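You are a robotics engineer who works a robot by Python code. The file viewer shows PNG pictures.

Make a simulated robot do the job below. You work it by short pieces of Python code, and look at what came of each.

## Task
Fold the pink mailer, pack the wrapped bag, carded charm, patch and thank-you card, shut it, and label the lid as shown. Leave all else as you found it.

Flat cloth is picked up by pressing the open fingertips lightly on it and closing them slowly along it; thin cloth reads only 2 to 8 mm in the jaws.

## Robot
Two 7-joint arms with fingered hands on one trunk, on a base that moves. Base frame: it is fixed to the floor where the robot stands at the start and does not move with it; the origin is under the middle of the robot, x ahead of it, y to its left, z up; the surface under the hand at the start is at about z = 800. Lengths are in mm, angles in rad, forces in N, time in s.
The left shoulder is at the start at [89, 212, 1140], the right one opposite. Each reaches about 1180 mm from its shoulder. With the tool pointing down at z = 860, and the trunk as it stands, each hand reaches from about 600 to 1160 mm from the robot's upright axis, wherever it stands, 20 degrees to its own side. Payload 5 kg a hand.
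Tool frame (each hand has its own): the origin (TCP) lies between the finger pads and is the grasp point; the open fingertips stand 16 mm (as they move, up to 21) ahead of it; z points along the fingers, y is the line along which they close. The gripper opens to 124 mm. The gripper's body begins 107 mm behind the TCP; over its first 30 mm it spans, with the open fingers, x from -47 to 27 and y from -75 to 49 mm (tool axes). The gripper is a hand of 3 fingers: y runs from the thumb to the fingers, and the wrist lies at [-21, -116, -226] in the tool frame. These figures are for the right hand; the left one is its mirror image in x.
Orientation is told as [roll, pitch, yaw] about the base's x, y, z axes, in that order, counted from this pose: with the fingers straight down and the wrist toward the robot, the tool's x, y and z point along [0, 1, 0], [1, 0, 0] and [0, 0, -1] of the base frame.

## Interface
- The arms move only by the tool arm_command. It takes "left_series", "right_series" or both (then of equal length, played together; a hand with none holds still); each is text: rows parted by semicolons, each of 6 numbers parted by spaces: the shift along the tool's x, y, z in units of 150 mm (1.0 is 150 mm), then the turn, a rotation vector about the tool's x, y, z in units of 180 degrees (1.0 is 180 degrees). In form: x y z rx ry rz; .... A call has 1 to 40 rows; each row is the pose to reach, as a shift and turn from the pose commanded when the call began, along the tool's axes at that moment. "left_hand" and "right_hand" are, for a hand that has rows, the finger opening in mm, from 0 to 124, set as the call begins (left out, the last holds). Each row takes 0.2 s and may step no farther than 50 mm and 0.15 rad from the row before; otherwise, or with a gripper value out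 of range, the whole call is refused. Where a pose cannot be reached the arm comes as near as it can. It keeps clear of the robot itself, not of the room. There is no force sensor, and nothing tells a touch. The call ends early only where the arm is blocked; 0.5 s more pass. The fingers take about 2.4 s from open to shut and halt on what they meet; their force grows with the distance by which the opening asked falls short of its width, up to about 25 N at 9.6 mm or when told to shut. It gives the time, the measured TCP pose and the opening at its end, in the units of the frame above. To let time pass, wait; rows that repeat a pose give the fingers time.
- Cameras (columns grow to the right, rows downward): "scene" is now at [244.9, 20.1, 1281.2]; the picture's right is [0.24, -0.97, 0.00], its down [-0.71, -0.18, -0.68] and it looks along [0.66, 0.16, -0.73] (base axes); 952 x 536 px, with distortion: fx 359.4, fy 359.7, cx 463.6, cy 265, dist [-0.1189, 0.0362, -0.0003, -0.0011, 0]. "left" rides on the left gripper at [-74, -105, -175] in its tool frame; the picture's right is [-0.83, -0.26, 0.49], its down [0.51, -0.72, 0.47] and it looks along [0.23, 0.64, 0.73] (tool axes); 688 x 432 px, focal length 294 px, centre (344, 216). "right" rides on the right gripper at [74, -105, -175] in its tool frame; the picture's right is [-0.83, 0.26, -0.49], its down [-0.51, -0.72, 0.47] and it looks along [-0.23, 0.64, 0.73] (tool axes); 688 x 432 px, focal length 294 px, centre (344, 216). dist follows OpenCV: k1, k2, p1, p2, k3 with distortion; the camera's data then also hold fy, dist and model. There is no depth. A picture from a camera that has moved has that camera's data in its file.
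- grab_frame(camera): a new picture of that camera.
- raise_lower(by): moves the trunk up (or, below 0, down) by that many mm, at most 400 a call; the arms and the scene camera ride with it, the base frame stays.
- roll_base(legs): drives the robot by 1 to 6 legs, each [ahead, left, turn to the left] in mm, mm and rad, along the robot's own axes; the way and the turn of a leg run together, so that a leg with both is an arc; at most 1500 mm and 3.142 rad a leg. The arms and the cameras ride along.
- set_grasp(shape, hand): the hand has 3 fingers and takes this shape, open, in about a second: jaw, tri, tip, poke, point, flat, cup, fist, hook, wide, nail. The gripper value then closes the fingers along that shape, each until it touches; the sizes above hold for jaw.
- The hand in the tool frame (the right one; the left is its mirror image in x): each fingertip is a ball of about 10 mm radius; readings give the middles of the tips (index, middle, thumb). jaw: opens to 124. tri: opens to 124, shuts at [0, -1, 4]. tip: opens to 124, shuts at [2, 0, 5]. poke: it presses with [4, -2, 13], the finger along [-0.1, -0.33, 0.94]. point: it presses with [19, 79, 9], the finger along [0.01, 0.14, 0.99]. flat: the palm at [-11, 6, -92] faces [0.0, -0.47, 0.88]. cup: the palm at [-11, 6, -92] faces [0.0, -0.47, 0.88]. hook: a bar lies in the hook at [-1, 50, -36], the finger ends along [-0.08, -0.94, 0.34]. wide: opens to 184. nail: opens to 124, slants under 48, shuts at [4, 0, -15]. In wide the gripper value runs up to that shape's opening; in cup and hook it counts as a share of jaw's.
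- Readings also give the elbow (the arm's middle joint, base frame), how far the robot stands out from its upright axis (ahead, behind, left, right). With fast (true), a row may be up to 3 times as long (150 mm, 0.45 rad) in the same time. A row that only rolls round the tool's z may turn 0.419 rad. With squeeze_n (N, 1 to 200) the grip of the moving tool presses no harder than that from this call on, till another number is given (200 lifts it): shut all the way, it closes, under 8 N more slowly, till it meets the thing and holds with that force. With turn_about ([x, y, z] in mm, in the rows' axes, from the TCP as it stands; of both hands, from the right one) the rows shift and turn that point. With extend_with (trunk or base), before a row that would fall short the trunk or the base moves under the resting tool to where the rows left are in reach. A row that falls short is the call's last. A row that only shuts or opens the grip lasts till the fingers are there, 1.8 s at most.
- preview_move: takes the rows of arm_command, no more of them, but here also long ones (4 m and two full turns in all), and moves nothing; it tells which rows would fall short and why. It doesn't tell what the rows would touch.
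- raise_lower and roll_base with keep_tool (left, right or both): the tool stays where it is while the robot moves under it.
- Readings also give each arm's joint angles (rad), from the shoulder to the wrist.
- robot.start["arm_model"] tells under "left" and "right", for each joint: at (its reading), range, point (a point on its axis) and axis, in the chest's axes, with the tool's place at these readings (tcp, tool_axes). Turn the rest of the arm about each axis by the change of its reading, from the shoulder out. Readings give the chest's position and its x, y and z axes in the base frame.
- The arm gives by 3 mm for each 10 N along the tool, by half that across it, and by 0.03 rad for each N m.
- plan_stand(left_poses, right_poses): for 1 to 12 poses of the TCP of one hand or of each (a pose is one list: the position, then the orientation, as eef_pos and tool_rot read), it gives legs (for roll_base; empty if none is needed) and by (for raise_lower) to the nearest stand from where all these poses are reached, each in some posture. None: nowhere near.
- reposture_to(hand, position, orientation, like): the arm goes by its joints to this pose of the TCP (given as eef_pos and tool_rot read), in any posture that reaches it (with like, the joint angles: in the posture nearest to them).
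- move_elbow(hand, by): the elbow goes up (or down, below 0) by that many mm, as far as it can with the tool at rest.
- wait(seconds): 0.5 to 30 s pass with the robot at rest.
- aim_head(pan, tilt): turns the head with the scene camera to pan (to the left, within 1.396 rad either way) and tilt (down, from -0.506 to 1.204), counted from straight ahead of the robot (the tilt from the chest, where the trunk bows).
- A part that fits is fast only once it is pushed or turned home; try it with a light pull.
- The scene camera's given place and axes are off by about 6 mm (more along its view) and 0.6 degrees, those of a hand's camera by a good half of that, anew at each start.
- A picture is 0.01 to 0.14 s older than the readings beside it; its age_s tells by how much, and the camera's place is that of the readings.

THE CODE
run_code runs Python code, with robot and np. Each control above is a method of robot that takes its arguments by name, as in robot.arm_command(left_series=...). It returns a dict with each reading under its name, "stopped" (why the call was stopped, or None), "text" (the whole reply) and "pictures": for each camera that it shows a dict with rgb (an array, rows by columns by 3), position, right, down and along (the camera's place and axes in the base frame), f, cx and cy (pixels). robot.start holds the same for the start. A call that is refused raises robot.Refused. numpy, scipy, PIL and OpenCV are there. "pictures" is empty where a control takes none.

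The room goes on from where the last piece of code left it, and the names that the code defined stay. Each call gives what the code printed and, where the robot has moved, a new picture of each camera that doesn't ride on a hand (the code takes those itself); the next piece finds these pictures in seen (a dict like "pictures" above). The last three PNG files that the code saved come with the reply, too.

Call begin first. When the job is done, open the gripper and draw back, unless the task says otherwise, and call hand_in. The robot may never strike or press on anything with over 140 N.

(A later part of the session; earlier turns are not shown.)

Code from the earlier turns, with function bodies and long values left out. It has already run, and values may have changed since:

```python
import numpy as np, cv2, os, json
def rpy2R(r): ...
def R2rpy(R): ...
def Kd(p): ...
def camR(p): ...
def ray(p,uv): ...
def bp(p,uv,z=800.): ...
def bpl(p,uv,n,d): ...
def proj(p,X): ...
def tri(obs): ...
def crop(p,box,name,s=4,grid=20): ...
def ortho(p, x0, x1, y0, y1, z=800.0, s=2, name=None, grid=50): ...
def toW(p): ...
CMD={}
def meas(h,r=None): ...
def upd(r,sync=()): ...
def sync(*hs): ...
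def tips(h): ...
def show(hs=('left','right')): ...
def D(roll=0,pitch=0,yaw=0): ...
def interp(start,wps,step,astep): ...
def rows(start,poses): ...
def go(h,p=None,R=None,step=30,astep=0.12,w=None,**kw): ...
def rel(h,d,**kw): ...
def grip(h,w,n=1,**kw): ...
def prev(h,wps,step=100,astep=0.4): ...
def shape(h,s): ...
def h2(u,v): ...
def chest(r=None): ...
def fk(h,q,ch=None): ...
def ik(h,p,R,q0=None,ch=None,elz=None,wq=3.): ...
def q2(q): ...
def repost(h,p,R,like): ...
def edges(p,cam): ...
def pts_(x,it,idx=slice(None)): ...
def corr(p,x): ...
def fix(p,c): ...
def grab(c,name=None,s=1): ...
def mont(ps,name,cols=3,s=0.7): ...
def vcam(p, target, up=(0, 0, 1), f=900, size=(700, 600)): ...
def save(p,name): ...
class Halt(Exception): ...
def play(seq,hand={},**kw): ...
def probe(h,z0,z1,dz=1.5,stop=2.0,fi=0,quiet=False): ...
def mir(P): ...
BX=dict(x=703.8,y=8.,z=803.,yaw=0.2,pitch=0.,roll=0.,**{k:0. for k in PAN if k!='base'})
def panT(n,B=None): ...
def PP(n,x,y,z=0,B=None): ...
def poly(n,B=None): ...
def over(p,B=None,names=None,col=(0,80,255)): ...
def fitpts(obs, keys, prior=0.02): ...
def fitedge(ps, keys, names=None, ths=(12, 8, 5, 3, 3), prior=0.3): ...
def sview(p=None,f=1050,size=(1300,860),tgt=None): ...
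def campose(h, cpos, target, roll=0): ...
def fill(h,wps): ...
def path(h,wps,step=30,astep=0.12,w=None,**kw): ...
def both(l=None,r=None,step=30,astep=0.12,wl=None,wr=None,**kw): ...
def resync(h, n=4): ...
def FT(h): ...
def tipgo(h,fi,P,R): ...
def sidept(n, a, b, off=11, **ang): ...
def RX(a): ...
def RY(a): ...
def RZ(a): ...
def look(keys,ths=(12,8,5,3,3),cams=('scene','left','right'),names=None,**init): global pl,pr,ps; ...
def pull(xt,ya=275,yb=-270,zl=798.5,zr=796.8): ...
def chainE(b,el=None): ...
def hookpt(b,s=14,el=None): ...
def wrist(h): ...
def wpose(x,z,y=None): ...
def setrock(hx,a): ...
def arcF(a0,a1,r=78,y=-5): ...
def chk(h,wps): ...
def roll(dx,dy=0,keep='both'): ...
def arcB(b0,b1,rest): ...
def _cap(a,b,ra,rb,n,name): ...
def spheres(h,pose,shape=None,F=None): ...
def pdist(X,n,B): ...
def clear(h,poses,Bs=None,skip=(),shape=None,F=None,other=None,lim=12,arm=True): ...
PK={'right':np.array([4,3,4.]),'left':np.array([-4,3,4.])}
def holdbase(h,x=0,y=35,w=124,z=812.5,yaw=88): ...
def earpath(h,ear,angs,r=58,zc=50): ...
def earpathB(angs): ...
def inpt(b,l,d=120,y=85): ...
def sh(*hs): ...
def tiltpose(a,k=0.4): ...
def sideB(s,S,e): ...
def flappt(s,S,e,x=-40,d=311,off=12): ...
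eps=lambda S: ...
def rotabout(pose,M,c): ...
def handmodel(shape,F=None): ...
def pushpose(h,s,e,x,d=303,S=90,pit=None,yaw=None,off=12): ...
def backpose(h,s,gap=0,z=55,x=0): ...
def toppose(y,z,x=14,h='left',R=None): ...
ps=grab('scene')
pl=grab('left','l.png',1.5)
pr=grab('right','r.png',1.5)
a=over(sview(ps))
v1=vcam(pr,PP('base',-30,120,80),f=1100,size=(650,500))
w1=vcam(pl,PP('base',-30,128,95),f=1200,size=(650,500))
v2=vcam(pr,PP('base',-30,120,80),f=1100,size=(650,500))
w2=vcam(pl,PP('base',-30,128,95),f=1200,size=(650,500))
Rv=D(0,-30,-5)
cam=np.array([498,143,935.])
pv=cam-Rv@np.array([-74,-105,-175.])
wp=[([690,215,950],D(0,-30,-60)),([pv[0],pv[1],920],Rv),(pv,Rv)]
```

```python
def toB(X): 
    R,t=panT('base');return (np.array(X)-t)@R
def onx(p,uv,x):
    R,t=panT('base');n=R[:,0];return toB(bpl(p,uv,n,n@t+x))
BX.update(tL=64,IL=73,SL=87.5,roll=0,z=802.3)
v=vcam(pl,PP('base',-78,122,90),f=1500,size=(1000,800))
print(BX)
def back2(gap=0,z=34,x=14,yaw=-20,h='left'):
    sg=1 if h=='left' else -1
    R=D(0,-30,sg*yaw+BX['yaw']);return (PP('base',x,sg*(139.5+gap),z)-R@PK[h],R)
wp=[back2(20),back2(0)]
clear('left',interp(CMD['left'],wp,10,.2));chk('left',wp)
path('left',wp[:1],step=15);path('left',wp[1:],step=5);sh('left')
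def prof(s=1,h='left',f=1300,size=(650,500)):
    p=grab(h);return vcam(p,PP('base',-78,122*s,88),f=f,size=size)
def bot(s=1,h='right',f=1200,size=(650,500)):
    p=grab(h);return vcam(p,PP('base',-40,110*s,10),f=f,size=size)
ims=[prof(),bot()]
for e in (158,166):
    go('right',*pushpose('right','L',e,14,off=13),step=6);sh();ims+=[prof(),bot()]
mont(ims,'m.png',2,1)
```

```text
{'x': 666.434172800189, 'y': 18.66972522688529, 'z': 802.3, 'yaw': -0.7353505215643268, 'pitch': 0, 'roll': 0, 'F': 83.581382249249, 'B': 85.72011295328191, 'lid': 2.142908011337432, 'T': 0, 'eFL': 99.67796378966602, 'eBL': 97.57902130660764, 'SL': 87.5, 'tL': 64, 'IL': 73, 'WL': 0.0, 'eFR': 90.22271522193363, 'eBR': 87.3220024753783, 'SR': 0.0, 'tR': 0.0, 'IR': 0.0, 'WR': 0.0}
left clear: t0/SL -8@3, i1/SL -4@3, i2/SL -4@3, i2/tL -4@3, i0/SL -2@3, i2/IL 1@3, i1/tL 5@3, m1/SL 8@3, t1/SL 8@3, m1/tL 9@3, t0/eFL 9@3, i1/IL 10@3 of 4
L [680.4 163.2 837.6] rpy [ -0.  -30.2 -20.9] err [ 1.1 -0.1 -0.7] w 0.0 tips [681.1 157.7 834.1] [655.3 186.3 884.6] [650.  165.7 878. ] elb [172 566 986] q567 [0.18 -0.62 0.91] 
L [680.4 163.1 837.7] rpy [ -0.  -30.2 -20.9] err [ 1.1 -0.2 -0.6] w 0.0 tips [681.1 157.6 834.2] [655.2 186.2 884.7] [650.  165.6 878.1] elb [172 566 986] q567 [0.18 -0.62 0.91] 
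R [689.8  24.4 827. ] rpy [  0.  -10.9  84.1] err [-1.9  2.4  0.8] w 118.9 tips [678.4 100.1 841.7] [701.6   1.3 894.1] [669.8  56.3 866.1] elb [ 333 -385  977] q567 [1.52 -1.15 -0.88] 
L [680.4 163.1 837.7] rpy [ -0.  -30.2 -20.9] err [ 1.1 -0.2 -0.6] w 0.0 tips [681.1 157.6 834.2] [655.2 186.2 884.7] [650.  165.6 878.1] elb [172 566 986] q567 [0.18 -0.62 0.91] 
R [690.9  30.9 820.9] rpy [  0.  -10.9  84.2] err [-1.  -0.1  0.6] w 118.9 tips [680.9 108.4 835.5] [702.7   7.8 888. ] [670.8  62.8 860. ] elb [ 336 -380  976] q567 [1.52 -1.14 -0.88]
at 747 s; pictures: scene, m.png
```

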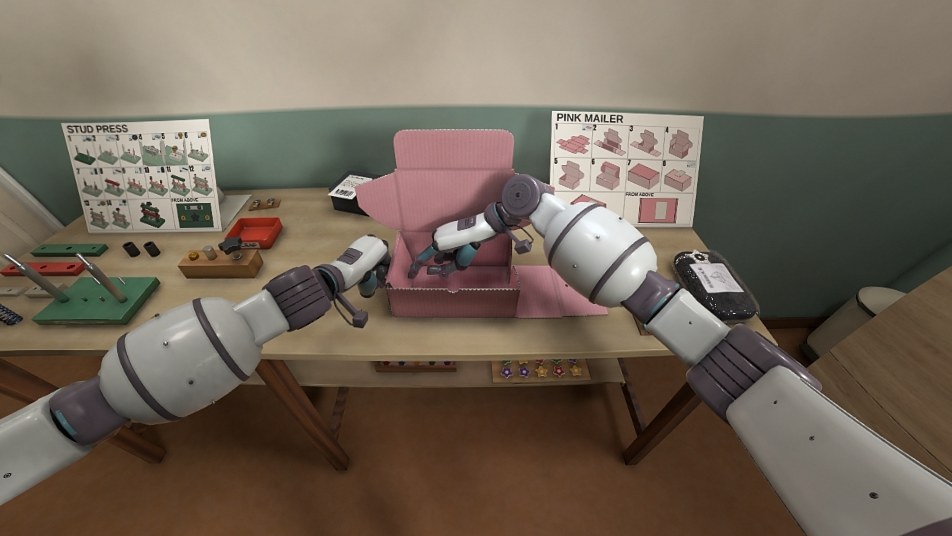

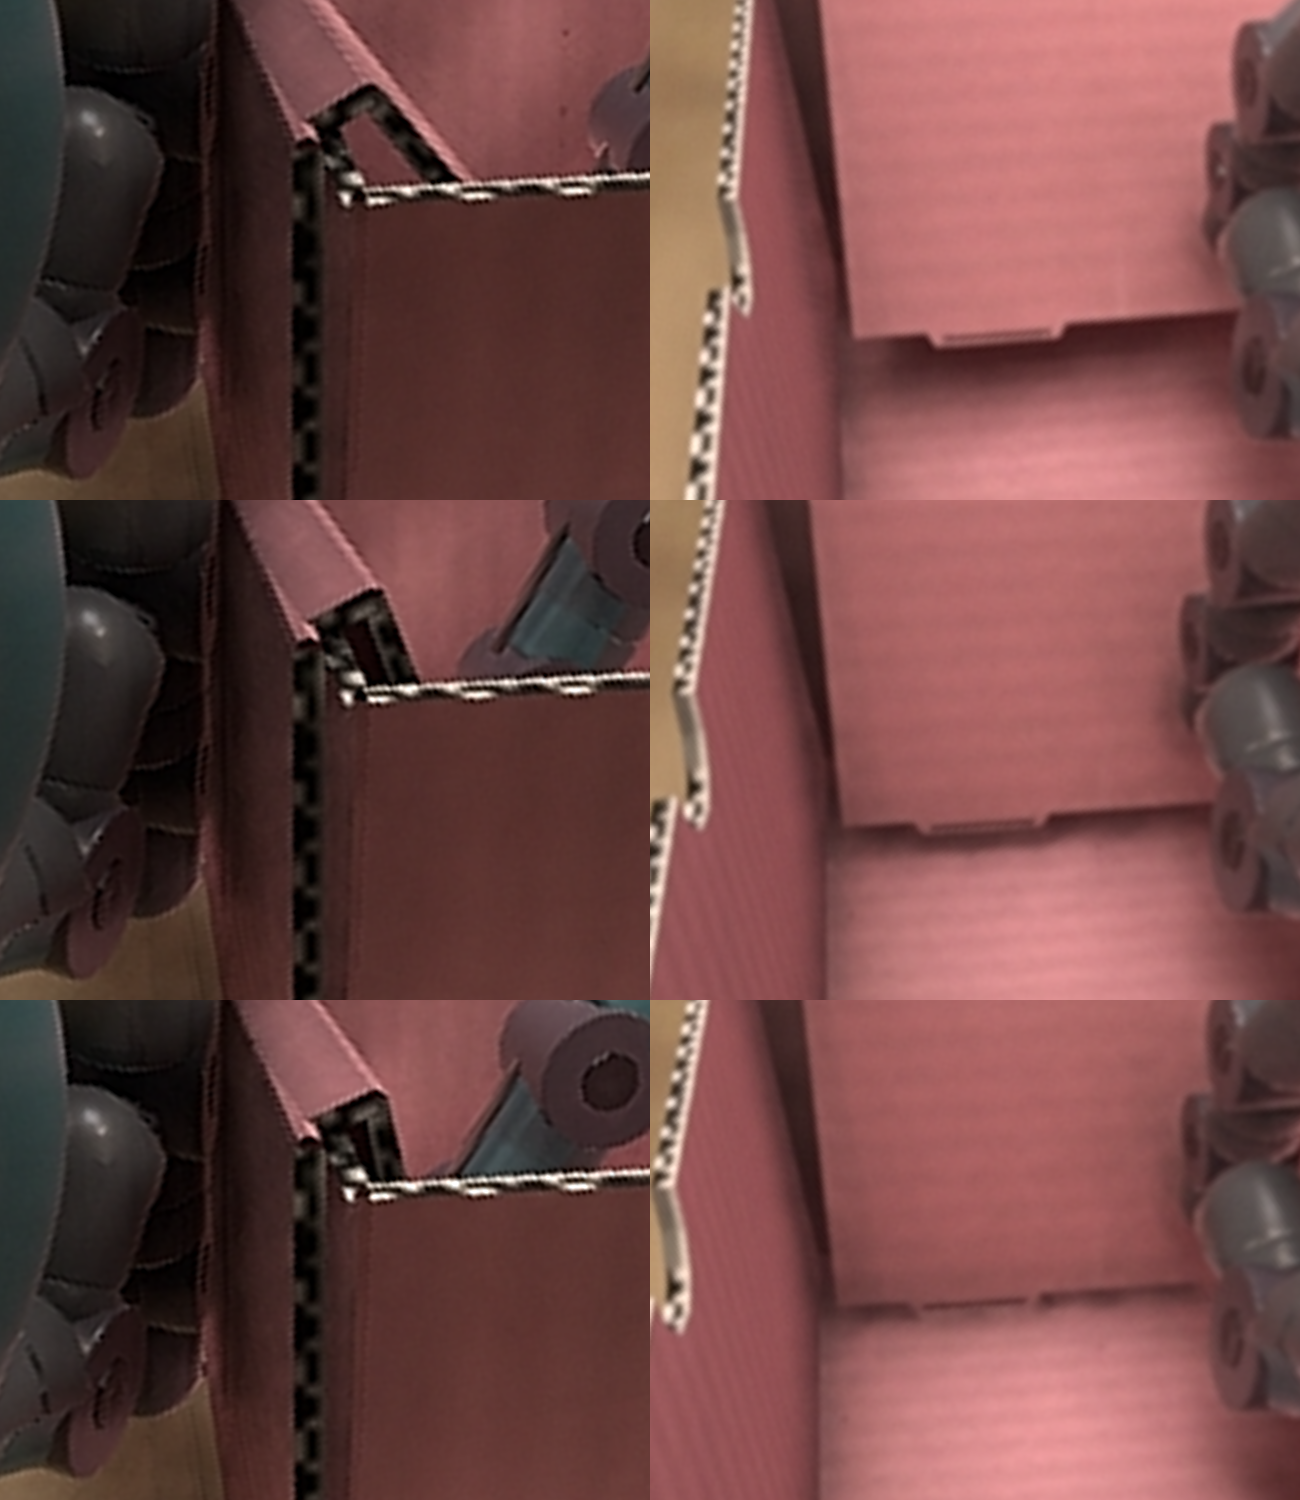

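```python
look(['x','y','yaw','F','B','lid','SL'],tL=65,IL=100,SL=89,y=15)
ims=[];p0=CMD['right'][0].copy();print(toB(tips('right')[0]))
for k in (1,2,3):
    go('right',p0+[0,4.5*k,-1.5*k],step=5);sh();print(toB(tips('right')[0]));ims+=[prof(),bot()]
mont(ims,'m.png',2,1)
```

```text
{'x': 666.9, 'y': 14.6, 'yaw': -0.4, 'F': 83.8, 'B': 86.0, 'lid': 2.1, 'SL': 88.6} n 690 med 0.89
[13.4 93.9 33.2]
L [680.5 163.3 837.7] rpy [ -0.  -30.2 -20.9] err [ 1.1 -0.  -0.6] w 0.0 tips [681.1 157.8 834.2] [655.3 186.4 884.7] [650.  165.8 878.1] elb [172 566 986] q567 [0.18 -0.62 0.91] 
R [690.7  36.3 818.7] rpy [  0.  -10.9  84.2] err [-1.1  0.8 -0.1] w 0.0 tips [681.2 114.3 833.6] [702.5  13.2 885.8] [670.6  68.2 857.8] elb [ 337 -379  977] q567 [1.51 -1.14 -0.88] 
[13.6 99.8 31.3]
L [680.5 163.4 837.6] rpy [ -0.  -30.2 -20.9] err [ 1.1  0.1 -0.7] w 0.0 tips [681.2 157.9 834.1] [655.3 186.5 884.6] [650.1 165.9 878. ] elb [172 566 986] q567 [0.18 -0.62 0.91] 
R [692.   42.3 817.3] rpy [  0.  -10.9  84.1] err [ 0.2  2.3 -0. ] w 118.8 tips [680.5 119.7 831.7] [703.8  19.2 884.4] [672.   74.2 856.4] elb [ 340 -375  974] q567 [1.51 -1.14 -0.88] 
[ 13.  105.2  29.4]
L [680.5 163.4 837.7] rpy [ -0.  -30.2 -20.9] err [ 1.1  0.1 -0.6] w 0.0 tips [681.2 157.9 834.2] [655.3 186.5 884.7] [650.1 165.9 878.1] elb [172 566 986] q567 [0.18 -0.62 0.91] 
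R [690.7  45.9 815.4] rpy [ -0.  -10.9  84.2] err [-1.1  1.4 -0.4] w 118.8 tips [679.1 122.6 829. ] [702.5  22.7 882.5] [670.6  77.7 854.5] elb [ 340 -372  974] q567 [1.50 -1.13 -0.87] 
[ 11.5 108.1  26.7]
at 749 s; pictures: scene, m.png
```

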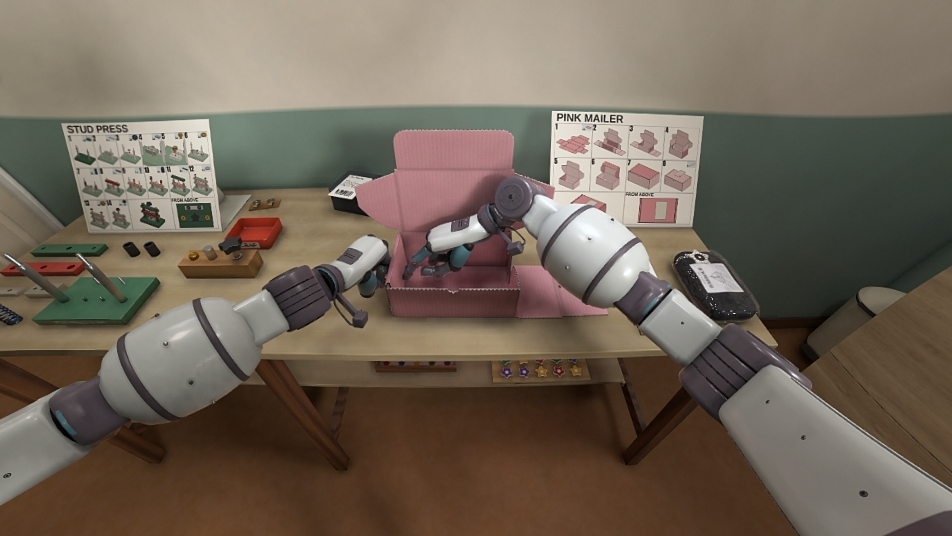

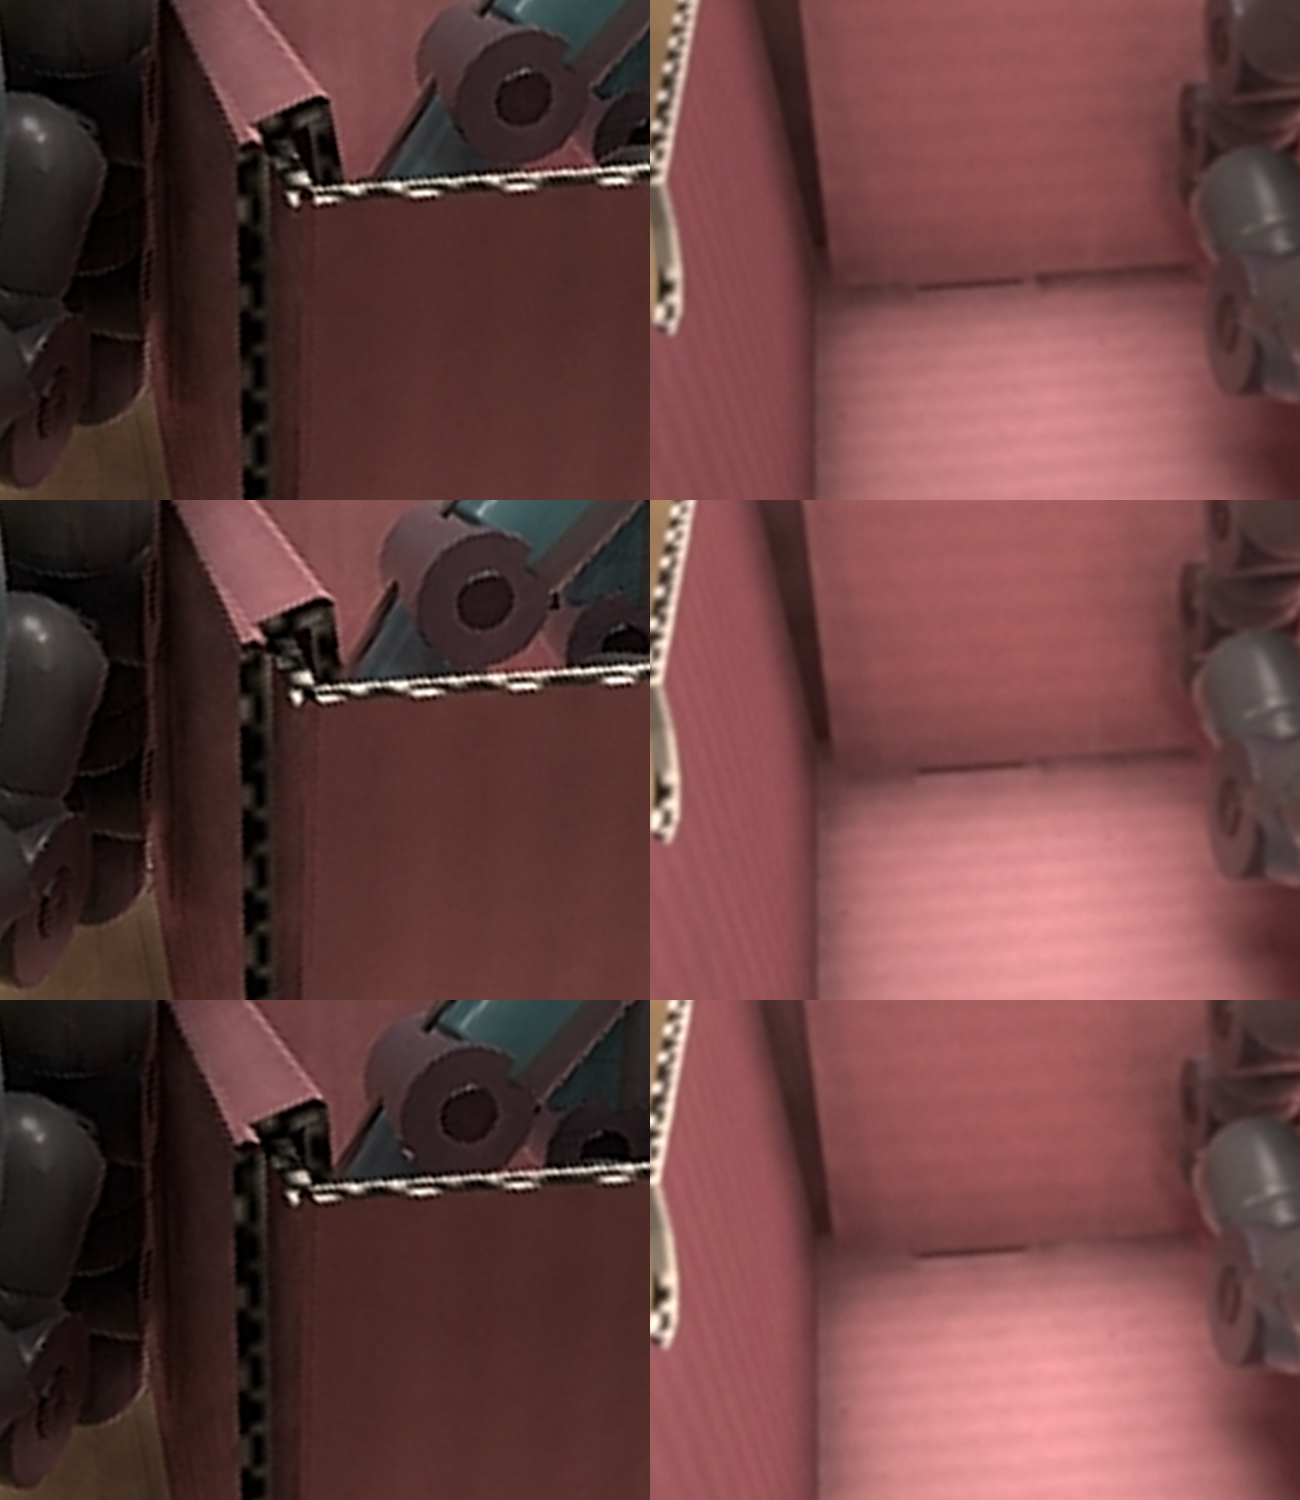

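```python
ims=[];p0=CMD['right'][0].copy()
go('right',p0+[0,3.5,-1.5],step=5);sh();print(toB(tips('right')[0]))
go('right',p0+[0,7,-3],step=5);sh();print(toB(tips('right')[0]));ims+=[prof(),bot()]
go('right',p0+[0,-6,0],step=5);sh();print(toB(tips('right')[0]));ims+=[prof(),bot()]
go('right',p0+[0,-18,4],step=5);sh();print(toB(tips('right')[0]));ims+=[prof(),bot()]
mont(ims,'m.png',2,1)
```

```text
L [681.4 165.1 837.3] rpy [ -0.2 -30.3 -21. ] err [ 2.1  1.7 -1. ] w 0.0 tips [682.1 159.6 833.9] [656.4 188.4 884.2] [651.  167.9 877.7] elb [170 567 985] q567 [0.18 -0.62 0.91] 
R [690.1  48.1 816. ] rpy [  0.  -11.3  84.2] err [-1.8  0.1  1.7] w 118.8 tips [679.6 123.  829.6] [701.8  24.5 882.9] [669.9  79.6 855.3] elb [ 340 -370  971] q567 [1.51 -1.13 -0.88] 
[ 12.  108.5  27.3]
L [681.4 165.5 837.2] rpy [ -0.3 -30.4 -20.6] err [ 2.   2.2 -1.1] w 0.0 tips [683.1 161.1 834.2] [656.1 188.8 884. ] [650.4 167.1 878.5] elb [170 567 986] q567 [0.18 -0.61 0.91] 
R [691.2  51.7 813.4] rpy [  0.  -11.3  84.2] err [-0.6  0.2  0.6] w 118.8 tips [680.4 129.2 828.9] [703.   28.1 880.3] [671.1  83.2 852.7] elb [ 340 -365  970] q567 [1.50 -1.13 -0.88] 
[ 12.7 114.7  26.6]
L [680.  163.3 837.3] rpy [ -0.1 -30.2 -20.9] err [ 0.7 -0.  -1. ] w 0.0 tips [680.9 157.5 834.5] [654.9 186.5 884.3] [649.2 164.9 878.7] elb [175 567 985] q567 [0.18 -0.62 0.91] 
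R [691.   39.2 817.1] rpy [ -0.1 -11.1  84.2] err [-0.9  0.7  1.3] w 0.0 tips [680.5 119.5 833.3] [702.7  15.9 884.1] [670.9  70.9 856.3] elb [ 336 -372  972] q567 [1.51 -1.14 -0.88] 
[ 12.9 105.   31. ]
L [679.9 163.4 837.3] rpy [ -0.  -30.2 -20.9] err [ 0.6  0.  -1. ] w 0.0 tips [680.8 157.6 834.5] [654.8 186.5 884.3] [649.  164.8 878.6] elb [175 567 985] q567 [0.18 -0.62 0.91] 
R [689.7  28.3 820.6] rpy [ -0.1 -11.1  84.2] err [-2.1  1.8  0.8] w 119.0 tips [679.5 106.6 835.6] [701.4   5.1 887.6] [669.6  60.1 859.8] elb [ 333 -381  973] q567 [1.52 -1.15 -0.89] 
[12.  92.1 33.3]
at 752 s; pictures: scene, m.png
```

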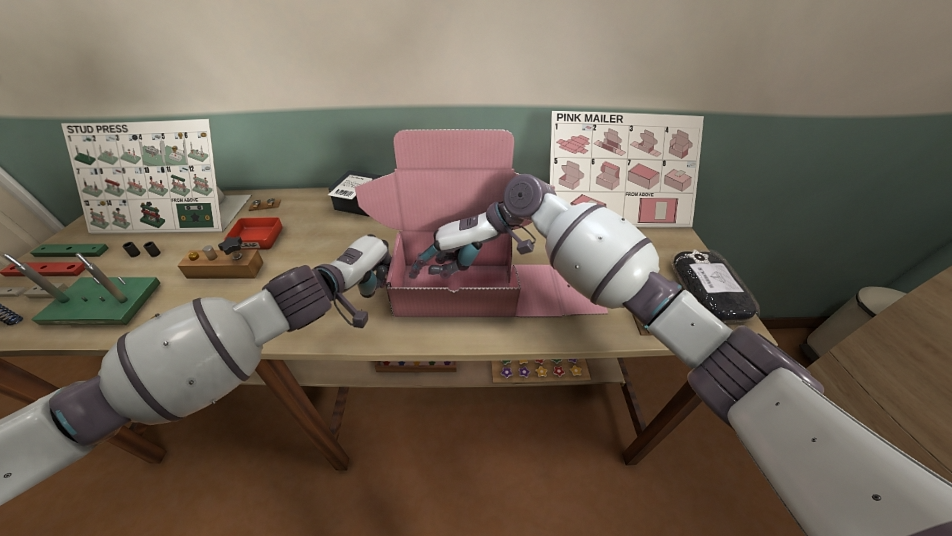

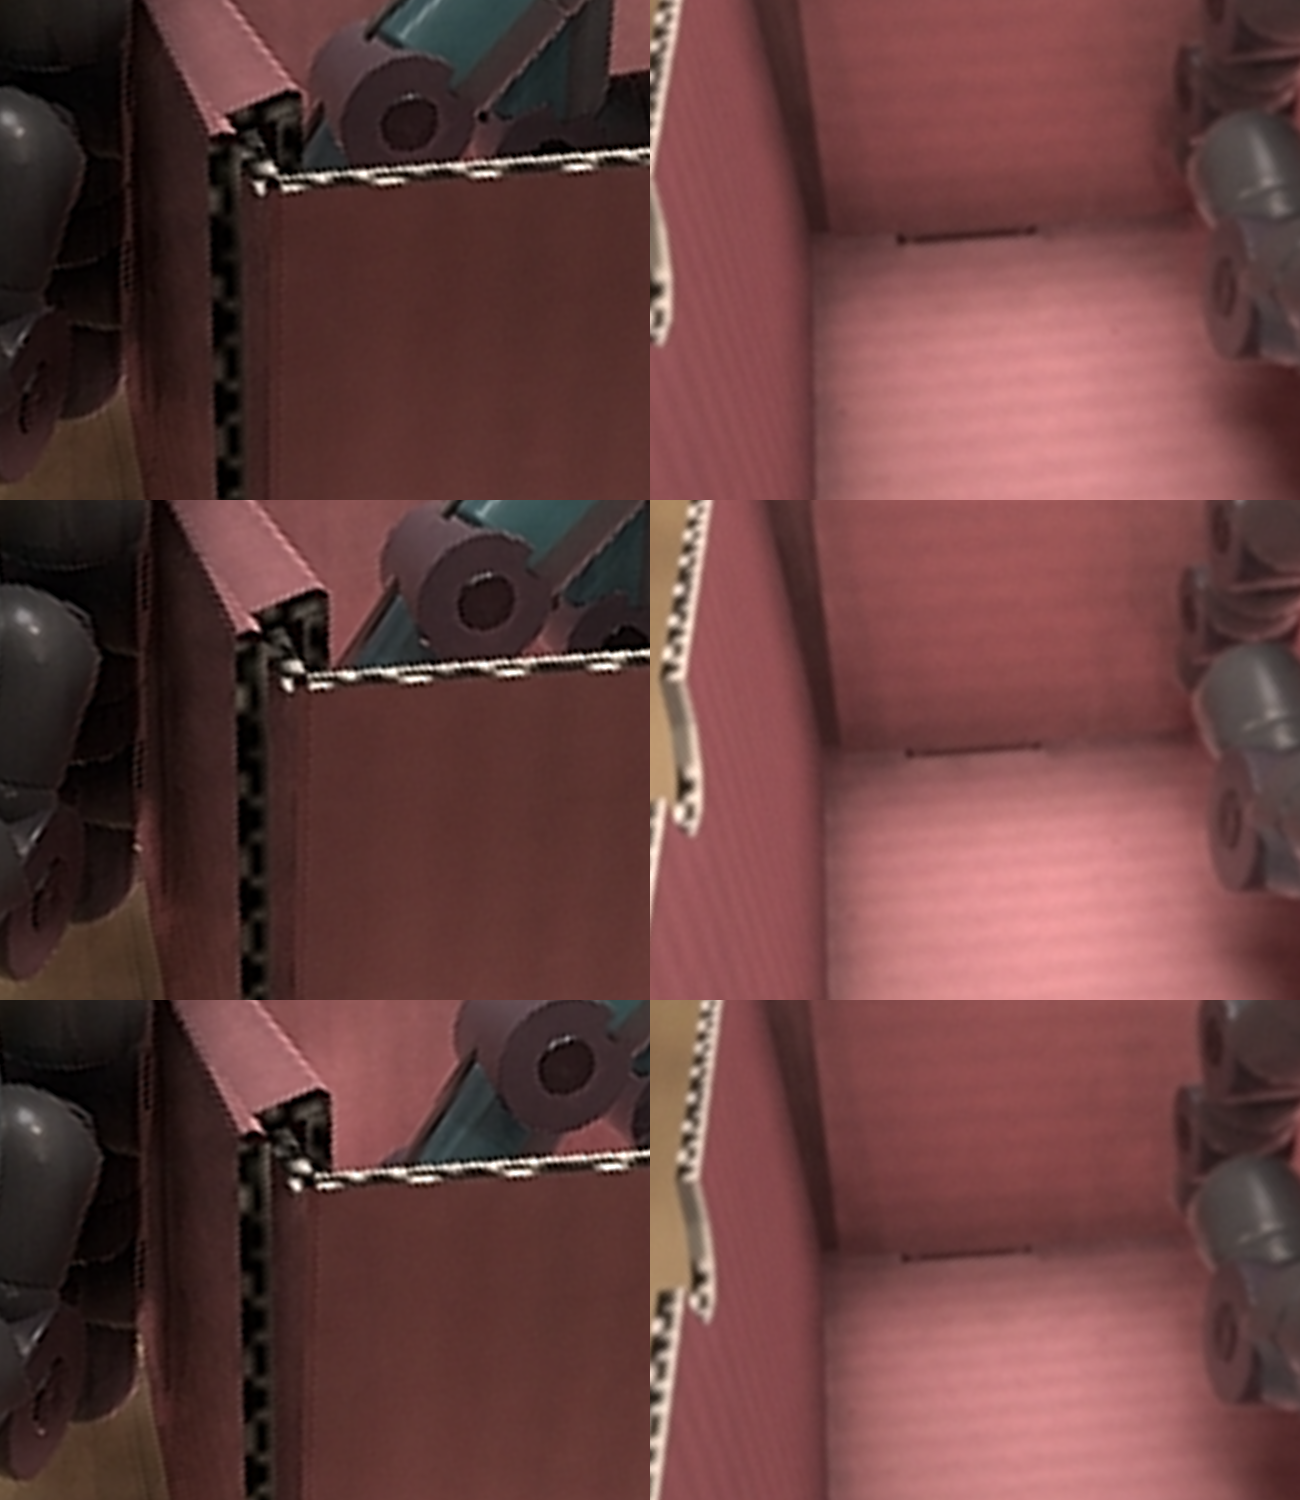

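```python
both(l=[(CMD['left'][0]+[0,25,5],None)],r=[(CMD['right'][0]+[-5,-25,40],None)],step=10)
both(l=[(CMD['left'][0]+[-10,30,100],None)],r=[(CMD['right'][0]+[-15,-10,90],None)],step=20);sh()
resync('left');resync('right')
look(['x','y','yaw','F','B','lid','SL','T'],tL=70,IL=110,SL=89,eFL=90,eBL=90)
save(over(sview(ps)),'s.png');mont([pl,pr],'m.png',2,1)
```

```text
L [670.8 218.8 942. ] rpy [  0.1 -30.2 -20.8] err [ 1.5  0.4 -1.3] w 0.0 tips [671.7 213.  939.2] [645.6 241.7 989. ] [639.9 220.1 983.3] elb [ 155  620 1068] q567 [0.43 -0.65 0.85] 
R [668.   -7.4 950.2] rpy [  0.  -11.1  84.2] err [-3.9  1.1  0.4] w 119.0 tips [657.8  70.9 965.2] [ 679.8  -30.7 1017.2] [647.9  24.3 989.4] elb [ 341 -433 1024] q567 [1.58 -1.25 -0.72] 
{'x': 669.4, 'y': 14.0, 'yaw': -0.1, 'F': 83.6, 'B': 86.2, 'lid': 2.1, 'SL': 88.9, 'T': 1.9} n 1102 med 0.89
at 757 s; pictures: scene, s.png, m.png
```

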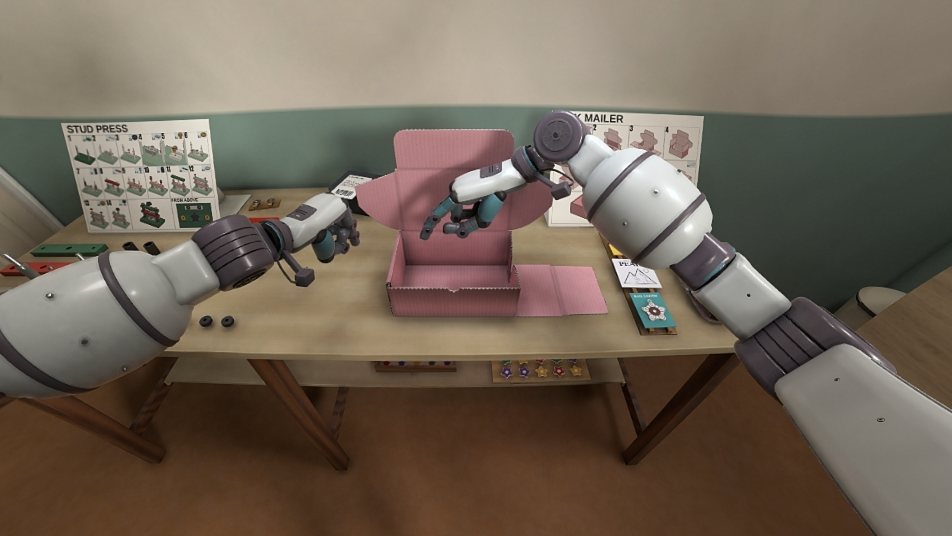

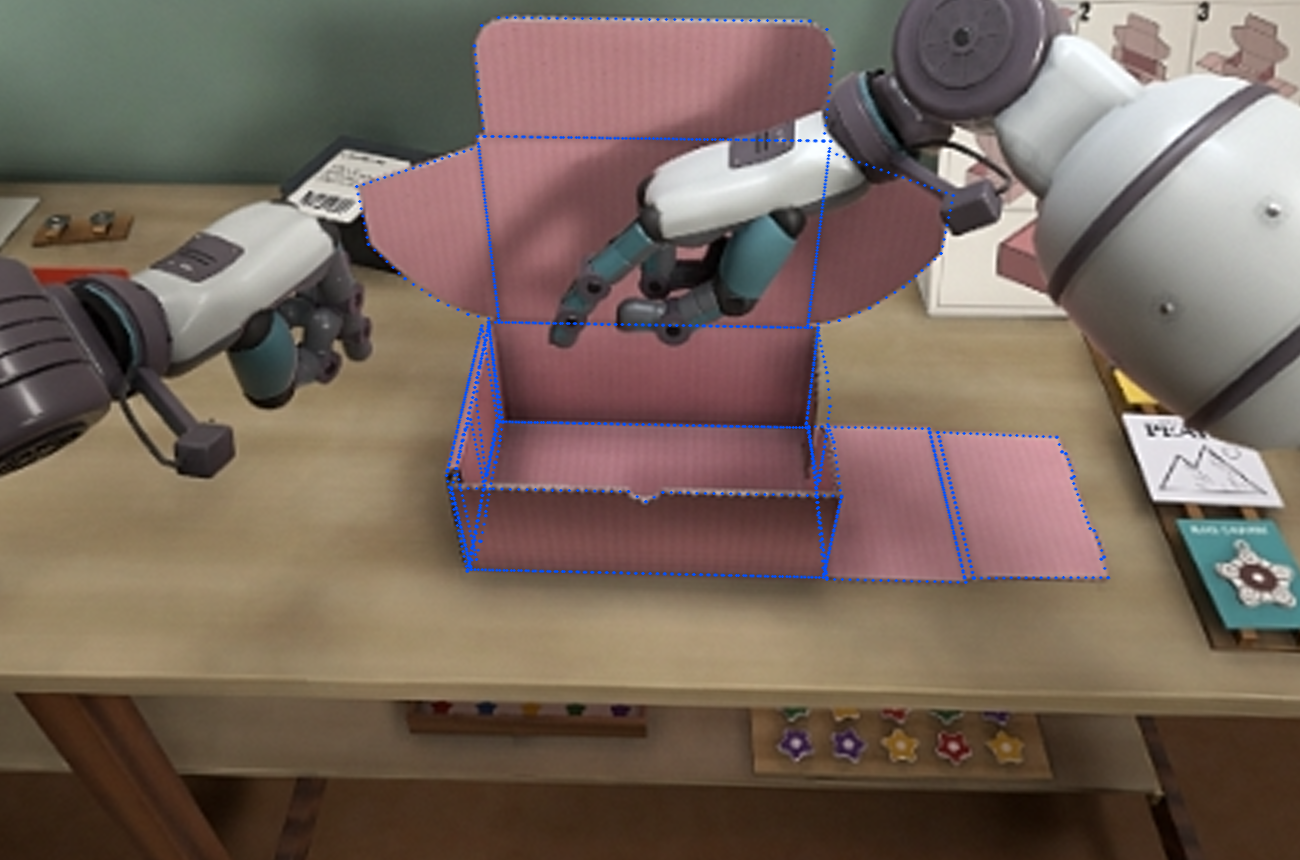

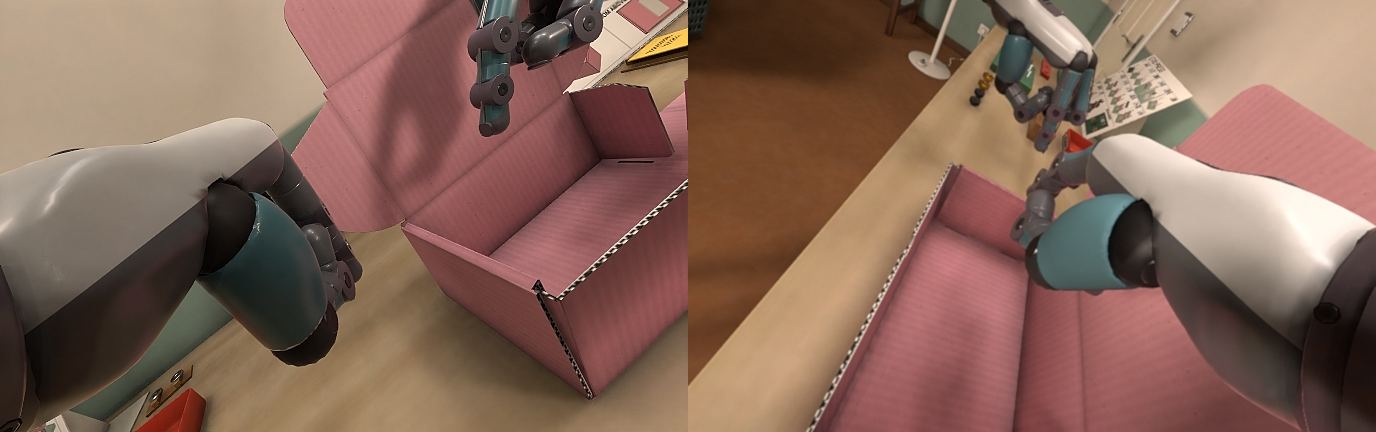

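```python
import linecache
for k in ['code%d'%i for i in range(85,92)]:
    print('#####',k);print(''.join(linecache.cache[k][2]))
show()
```

```text
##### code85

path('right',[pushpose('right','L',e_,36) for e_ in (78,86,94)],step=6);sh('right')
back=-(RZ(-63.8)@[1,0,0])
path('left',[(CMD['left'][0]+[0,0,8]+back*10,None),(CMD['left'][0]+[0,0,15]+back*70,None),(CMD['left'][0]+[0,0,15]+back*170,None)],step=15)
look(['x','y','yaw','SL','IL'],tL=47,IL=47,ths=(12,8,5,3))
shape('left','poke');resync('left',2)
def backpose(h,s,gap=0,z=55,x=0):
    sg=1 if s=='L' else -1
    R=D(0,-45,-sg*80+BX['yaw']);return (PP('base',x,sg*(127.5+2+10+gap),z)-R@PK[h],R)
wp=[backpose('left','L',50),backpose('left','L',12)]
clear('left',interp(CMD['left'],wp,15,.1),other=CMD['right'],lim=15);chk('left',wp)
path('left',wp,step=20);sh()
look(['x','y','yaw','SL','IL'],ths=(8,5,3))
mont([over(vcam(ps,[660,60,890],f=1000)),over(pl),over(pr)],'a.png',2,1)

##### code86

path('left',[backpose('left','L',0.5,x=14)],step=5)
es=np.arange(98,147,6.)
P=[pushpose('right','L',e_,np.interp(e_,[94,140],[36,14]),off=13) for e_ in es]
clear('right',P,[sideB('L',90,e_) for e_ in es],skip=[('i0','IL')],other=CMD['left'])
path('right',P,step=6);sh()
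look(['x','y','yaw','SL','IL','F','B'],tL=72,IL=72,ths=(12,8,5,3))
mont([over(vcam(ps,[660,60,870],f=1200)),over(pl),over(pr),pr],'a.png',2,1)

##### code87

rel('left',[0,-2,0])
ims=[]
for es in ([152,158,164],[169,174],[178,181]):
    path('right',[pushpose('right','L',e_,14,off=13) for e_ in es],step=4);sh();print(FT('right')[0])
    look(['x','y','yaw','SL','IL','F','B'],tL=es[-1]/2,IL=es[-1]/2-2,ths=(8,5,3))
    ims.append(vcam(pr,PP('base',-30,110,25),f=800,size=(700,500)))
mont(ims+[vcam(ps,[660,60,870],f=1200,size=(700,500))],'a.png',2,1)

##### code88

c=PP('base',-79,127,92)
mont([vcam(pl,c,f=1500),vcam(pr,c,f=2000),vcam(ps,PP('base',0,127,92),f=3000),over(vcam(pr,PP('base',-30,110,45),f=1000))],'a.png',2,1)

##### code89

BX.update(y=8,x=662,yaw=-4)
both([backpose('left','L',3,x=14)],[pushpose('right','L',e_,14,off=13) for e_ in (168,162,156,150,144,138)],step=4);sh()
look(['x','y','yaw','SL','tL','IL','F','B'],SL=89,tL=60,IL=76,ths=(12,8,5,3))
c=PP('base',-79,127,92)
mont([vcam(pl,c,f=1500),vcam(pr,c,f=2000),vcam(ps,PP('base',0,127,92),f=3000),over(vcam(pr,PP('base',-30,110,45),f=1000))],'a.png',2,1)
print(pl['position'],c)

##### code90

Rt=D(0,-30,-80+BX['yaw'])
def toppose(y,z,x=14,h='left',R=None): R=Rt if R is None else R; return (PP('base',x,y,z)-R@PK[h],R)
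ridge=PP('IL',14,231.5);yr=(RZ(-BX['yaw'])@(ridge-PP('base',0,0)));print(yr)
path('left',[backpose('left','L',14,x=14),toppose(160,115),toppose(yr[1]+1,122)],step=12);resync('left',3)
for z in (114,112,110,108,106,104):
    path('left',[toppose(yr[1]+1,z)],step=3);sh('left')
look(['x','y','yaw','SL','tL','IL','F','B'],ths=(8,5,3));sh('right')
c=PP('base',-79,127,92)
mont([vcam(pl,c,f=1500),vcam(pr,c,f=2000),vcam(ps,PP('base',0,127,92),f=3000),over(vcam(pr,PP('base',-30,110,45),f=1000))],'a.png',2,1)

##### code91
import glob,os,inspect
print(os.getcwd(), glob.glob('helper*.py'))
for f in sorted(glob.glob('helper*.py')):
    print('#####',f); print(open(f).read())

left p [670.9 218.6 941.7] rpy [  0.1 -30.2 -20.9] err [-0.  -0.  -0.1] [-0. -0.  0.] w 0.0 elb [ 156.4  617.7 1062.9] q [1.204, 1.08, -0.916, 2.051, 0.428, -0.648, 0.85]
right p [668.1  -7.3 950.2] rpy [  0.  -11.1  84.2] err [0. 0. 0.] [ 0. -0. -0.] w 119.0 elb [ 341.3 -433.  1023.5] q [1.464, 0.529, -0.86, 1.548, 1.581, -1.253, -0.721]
at 757 s; pictures: none, as the robot has not moved
```

```python
wp=[([640,-110,1000],D(0,-20,70)),([630,-260,980],D(0,-35,58))]
clear('right',interp(CMD['right'],wp,25,.2));chk('right',wp)
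Rl=D(0,0,-90+BX['yaw']);g=PP('base',-12,124.5,68)
wl=[([650,200,990],D(0,-15,-55)),(g+[0,0,85],Rl)];chk('left',wl)
both(wl,wp,step=30)
shape('left','jaw');shape('right','nail');grip('left',40,1);grip('right',46,1)
resync('left',2);resync('right',2);go('left',g+[0,0,70],Rl)
clear('left',interp(CMD['left'],[(g,Rl)],15,.2),lim=15)
go('left',g,Rl,step=14);sh()
look(['x','y','yaw','F','B'])
mont([over(vcam(ps,[660,40,870],f=900)),over(pl)],'a.png',2,1)
```

```text
right clear: ok of 12
left clear: t0/SL 15@2, t0/tL 15@2 of 5
L [657.5 135.4 870.7] rpy [ -0.4  -0.2 -90. ] err [-0.2 -3.2  0.4] w 40.6 tips [648.  106.5 865.9] [672.2 105.4 865.9] [657.2 166.3 867.9] elb [ 324  512 1108] q567 [1.82 -1.17 -0.98] 
R [ 633.2 -257.4  978.9] rpy [ -0.1 -35.4  58.3] err [0.  0.  0.1] w 46.4 tips [ 640.2 -240.1 1010.1] [ 625.  -295.2 1022.9] [ 611.6 -288.6  972.7] elb [ 123 -599 1000] q567 [1.91 -0.83 -0.86] 
{'x': 669.3, 'y': 14.3, 'yaw': -0.3, 'F': 83.3, 'B': 86.6} n 1291 med 0.79
at 770 s; pictures: scene, a.png
```

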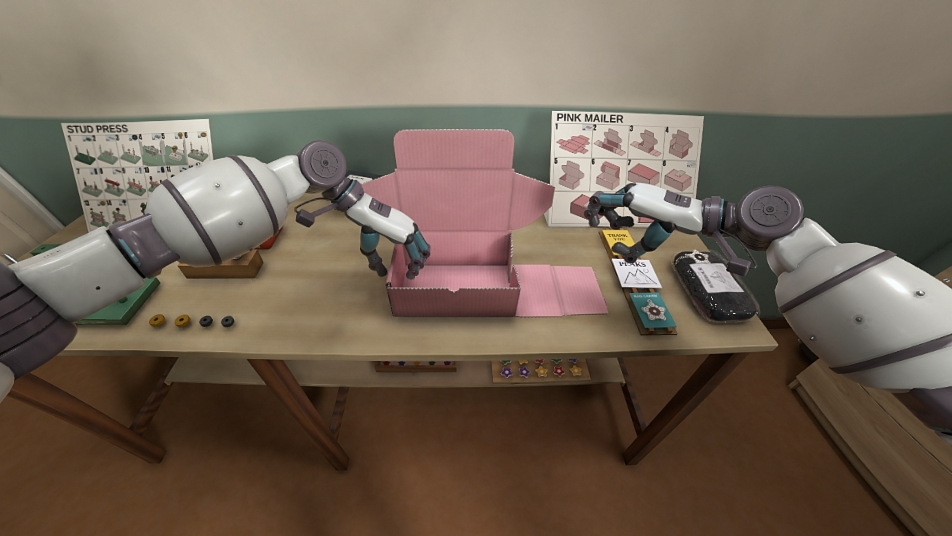

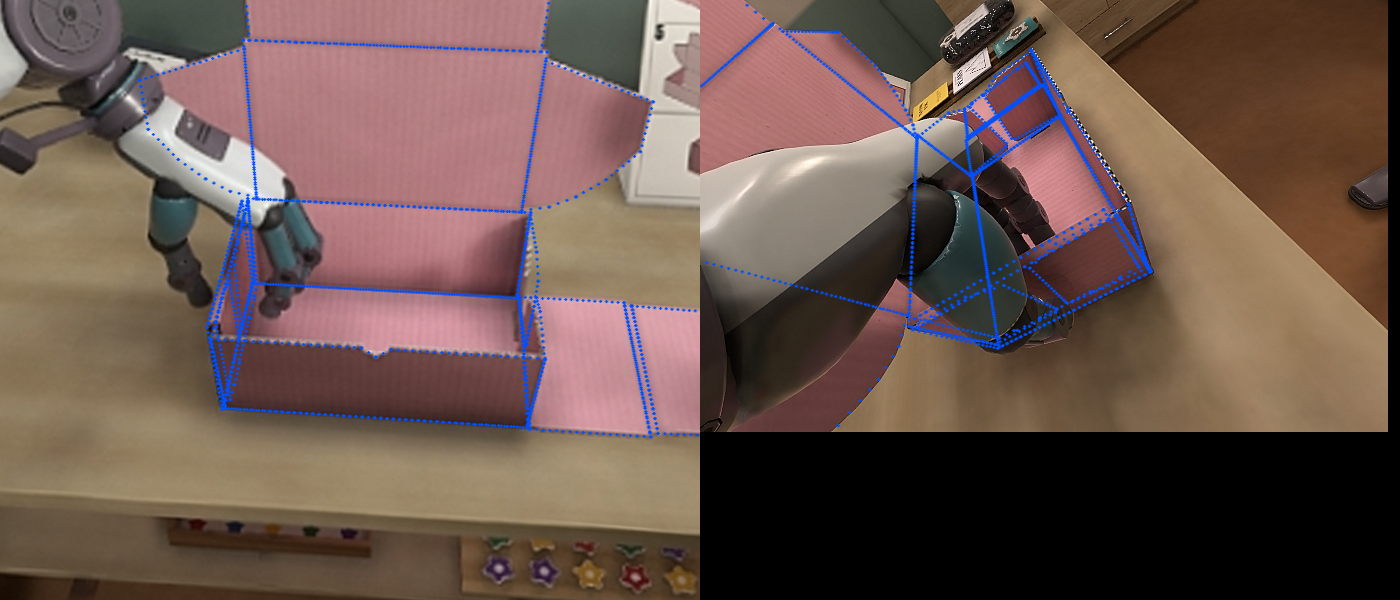

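```python
rel('left',[0,3,0]);grip('left',0,2,squeeze_n=18);sh('left')
g0=CMD['left'][0].copy()
path('left',[(g0+[0,2,3],None),(g0+[0,50,3],None),(g0+[0,51,0],None)],step=8);sh('left')
look(['x','y','yaw','F','B','roll'],y=BX['y']+51)
BX0=dict(BX,roll=0,z=802.3)
piv=PP('base',0,129,-2);G0=CMD['left']
def rollpose(a,press=1.5):
    Rb=RZ(BX0['yaw']);M=Rb@RX(-a)@Rb.T;return (piv+M@(G0[0]-piv)-[0,0,press],M@G0[1])
path('left',[rollpose(a) for a in np.linspace(1,6,6)],step=5);sh('left')
look(['x','y','z','yaw','roll','pitch','F','B','SR'],roll=-6,z=816,ths=(20,12,8,5,3))
print(PP('IR',-55,-326),PP('IR',-55,-300))
mont([over(vcam(ps,[660,-40,870],f=750)),over(pr)],'a.png',2,1)
```

```text
L [657.2 138.4 871. ] rpy [ -0.5  -0.3 -90. ] err [-0.5 -3.1  0.7] w 3.0 tips [647.9 130.9 865.6] [673.6 129.6 867.2] [657.9 154.1 867.9] elb [ 322  515 1112] q567 [1.83 -1.17 -0.98] 
L [657.5 189.9 871.9] rpy [ -0.5  -0.3 -90. ] err [-0.3 -2.6  1.6] w 2.3 tips [649.3 182.3 866.8] [673.8 181.1 868.1] [659.4 206.7 869.2] elb [ 306  538 1114] q567 [1.87 -1.20 -1.06] 
{'x': 666.8, 'y': 67.0, 'yaw': -2.2, 'F': 83.4, 'B': 86.6, 'roll': -0.1} n 1237 med 0.68
L [658.2 196.9 870.6] rpy [ -0.2  -6.1 -90.2] err [ 0.2 -3.   1.8] w 3.0 tips [650.1 188.8 866.3] [672.5 187.6 867. ] [659.2 211.3 865.9] elb [ 291  544 1101] q567 [1.95 -1.19 -1.15] 
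{'x': 664.1, 'y': 71.4, 'z': 802.7, 'yaw': -2.9, 'roll': -0.5, 'pitch': -0.1, 'F': 84.6, 'B': 85.9, 'SR': 2.2} n 1262 med 0.79
[ 592.8 -251.2  812.7] [ 594.1 -225.2  811.5]
at 776 s; pictures: scene, a.png
```

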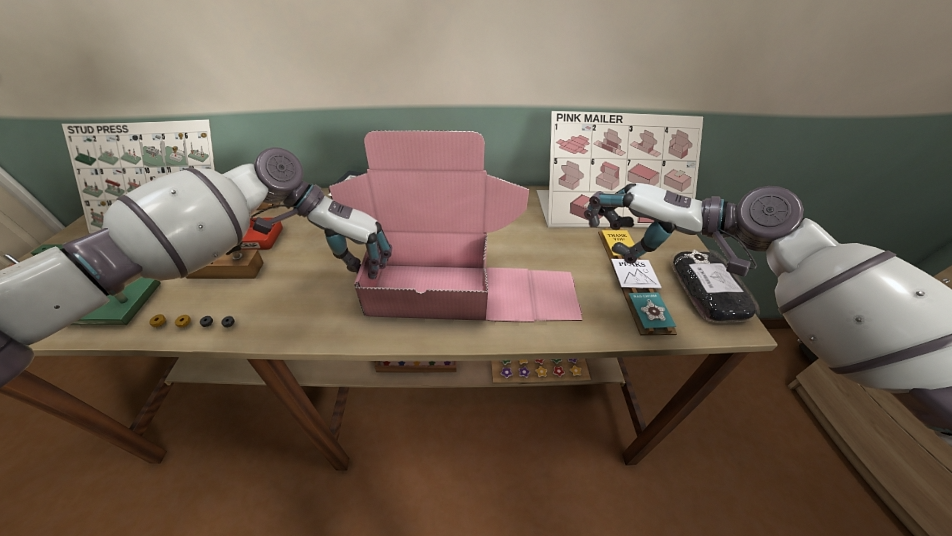

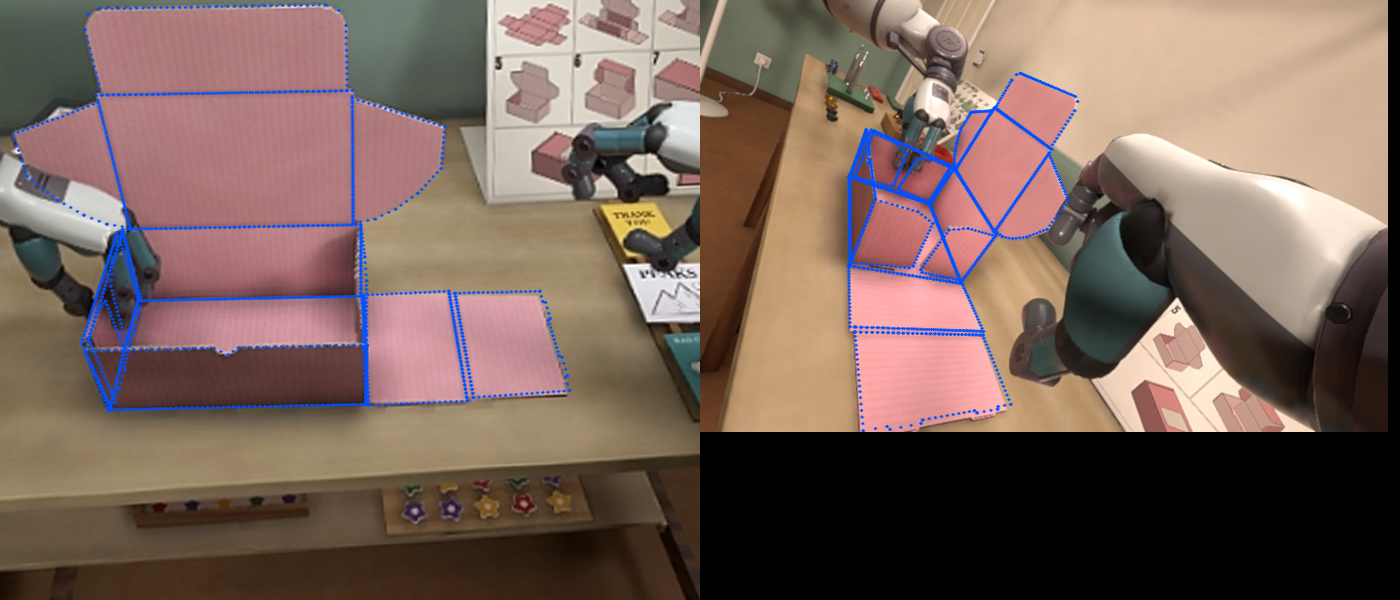

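```python
BX0=dict(BX,roll=0,pitch=0,z=802.3,SR=0)
BX.update(BX0)
rel('left',[0,0,-4.5],step=2.5);sh('left')
piv=PP('base',0,129,-2);G0=CMD['left']
path('left',[rollpose(a,0.0) for a in np.linspace(1,7,7)],step=5);sh('left')
look(['x','y','z','yaw','roll','F','B'],roll=-4,z=811,ths=(25,15,8,5,3))
print(PP('IR',-55,-326),PP('IR',-55,-300))
mont([over(vcam(ps,[660,0,870],f=750)),over(pr)],'a.png',2,1)
```

```text
L [658.3 196.5 870.1] rpy [ -0.1  -6.1 -90.2] err [ 0.3 -3.3  5.8] w 3.2 tips [650.2 188.5 865.8] [672.6 187.3 866.5] [659.3 210.9 865.4] elb [ 289  544 1099] q567 [1.95 -1.19 -1.15] 
L [658.7 206.5 870.3] rpy [ -0.4 -13.2 -90.1] err [ 0.3 -1.2  6.3] w 3.1 tips [650.9 197.6 866.3] [672.9 196.9 867.8] [659.6 220.2 863.9] elb [ 277  549 1086] q567 [2.06 -1.19 -1.26] 
{'x': 664.4, 'y': 73.6, 'z': 819.1, 'yaw': -2.9, 'roll': -7.7, 'F': 84.0, 'B': 86.2} n 1289 med 0.78
[ 593.2 -246.3  862.8] [ 594.5 -220.6  859.3]
at 779 s; pictures: scene, a.png
```

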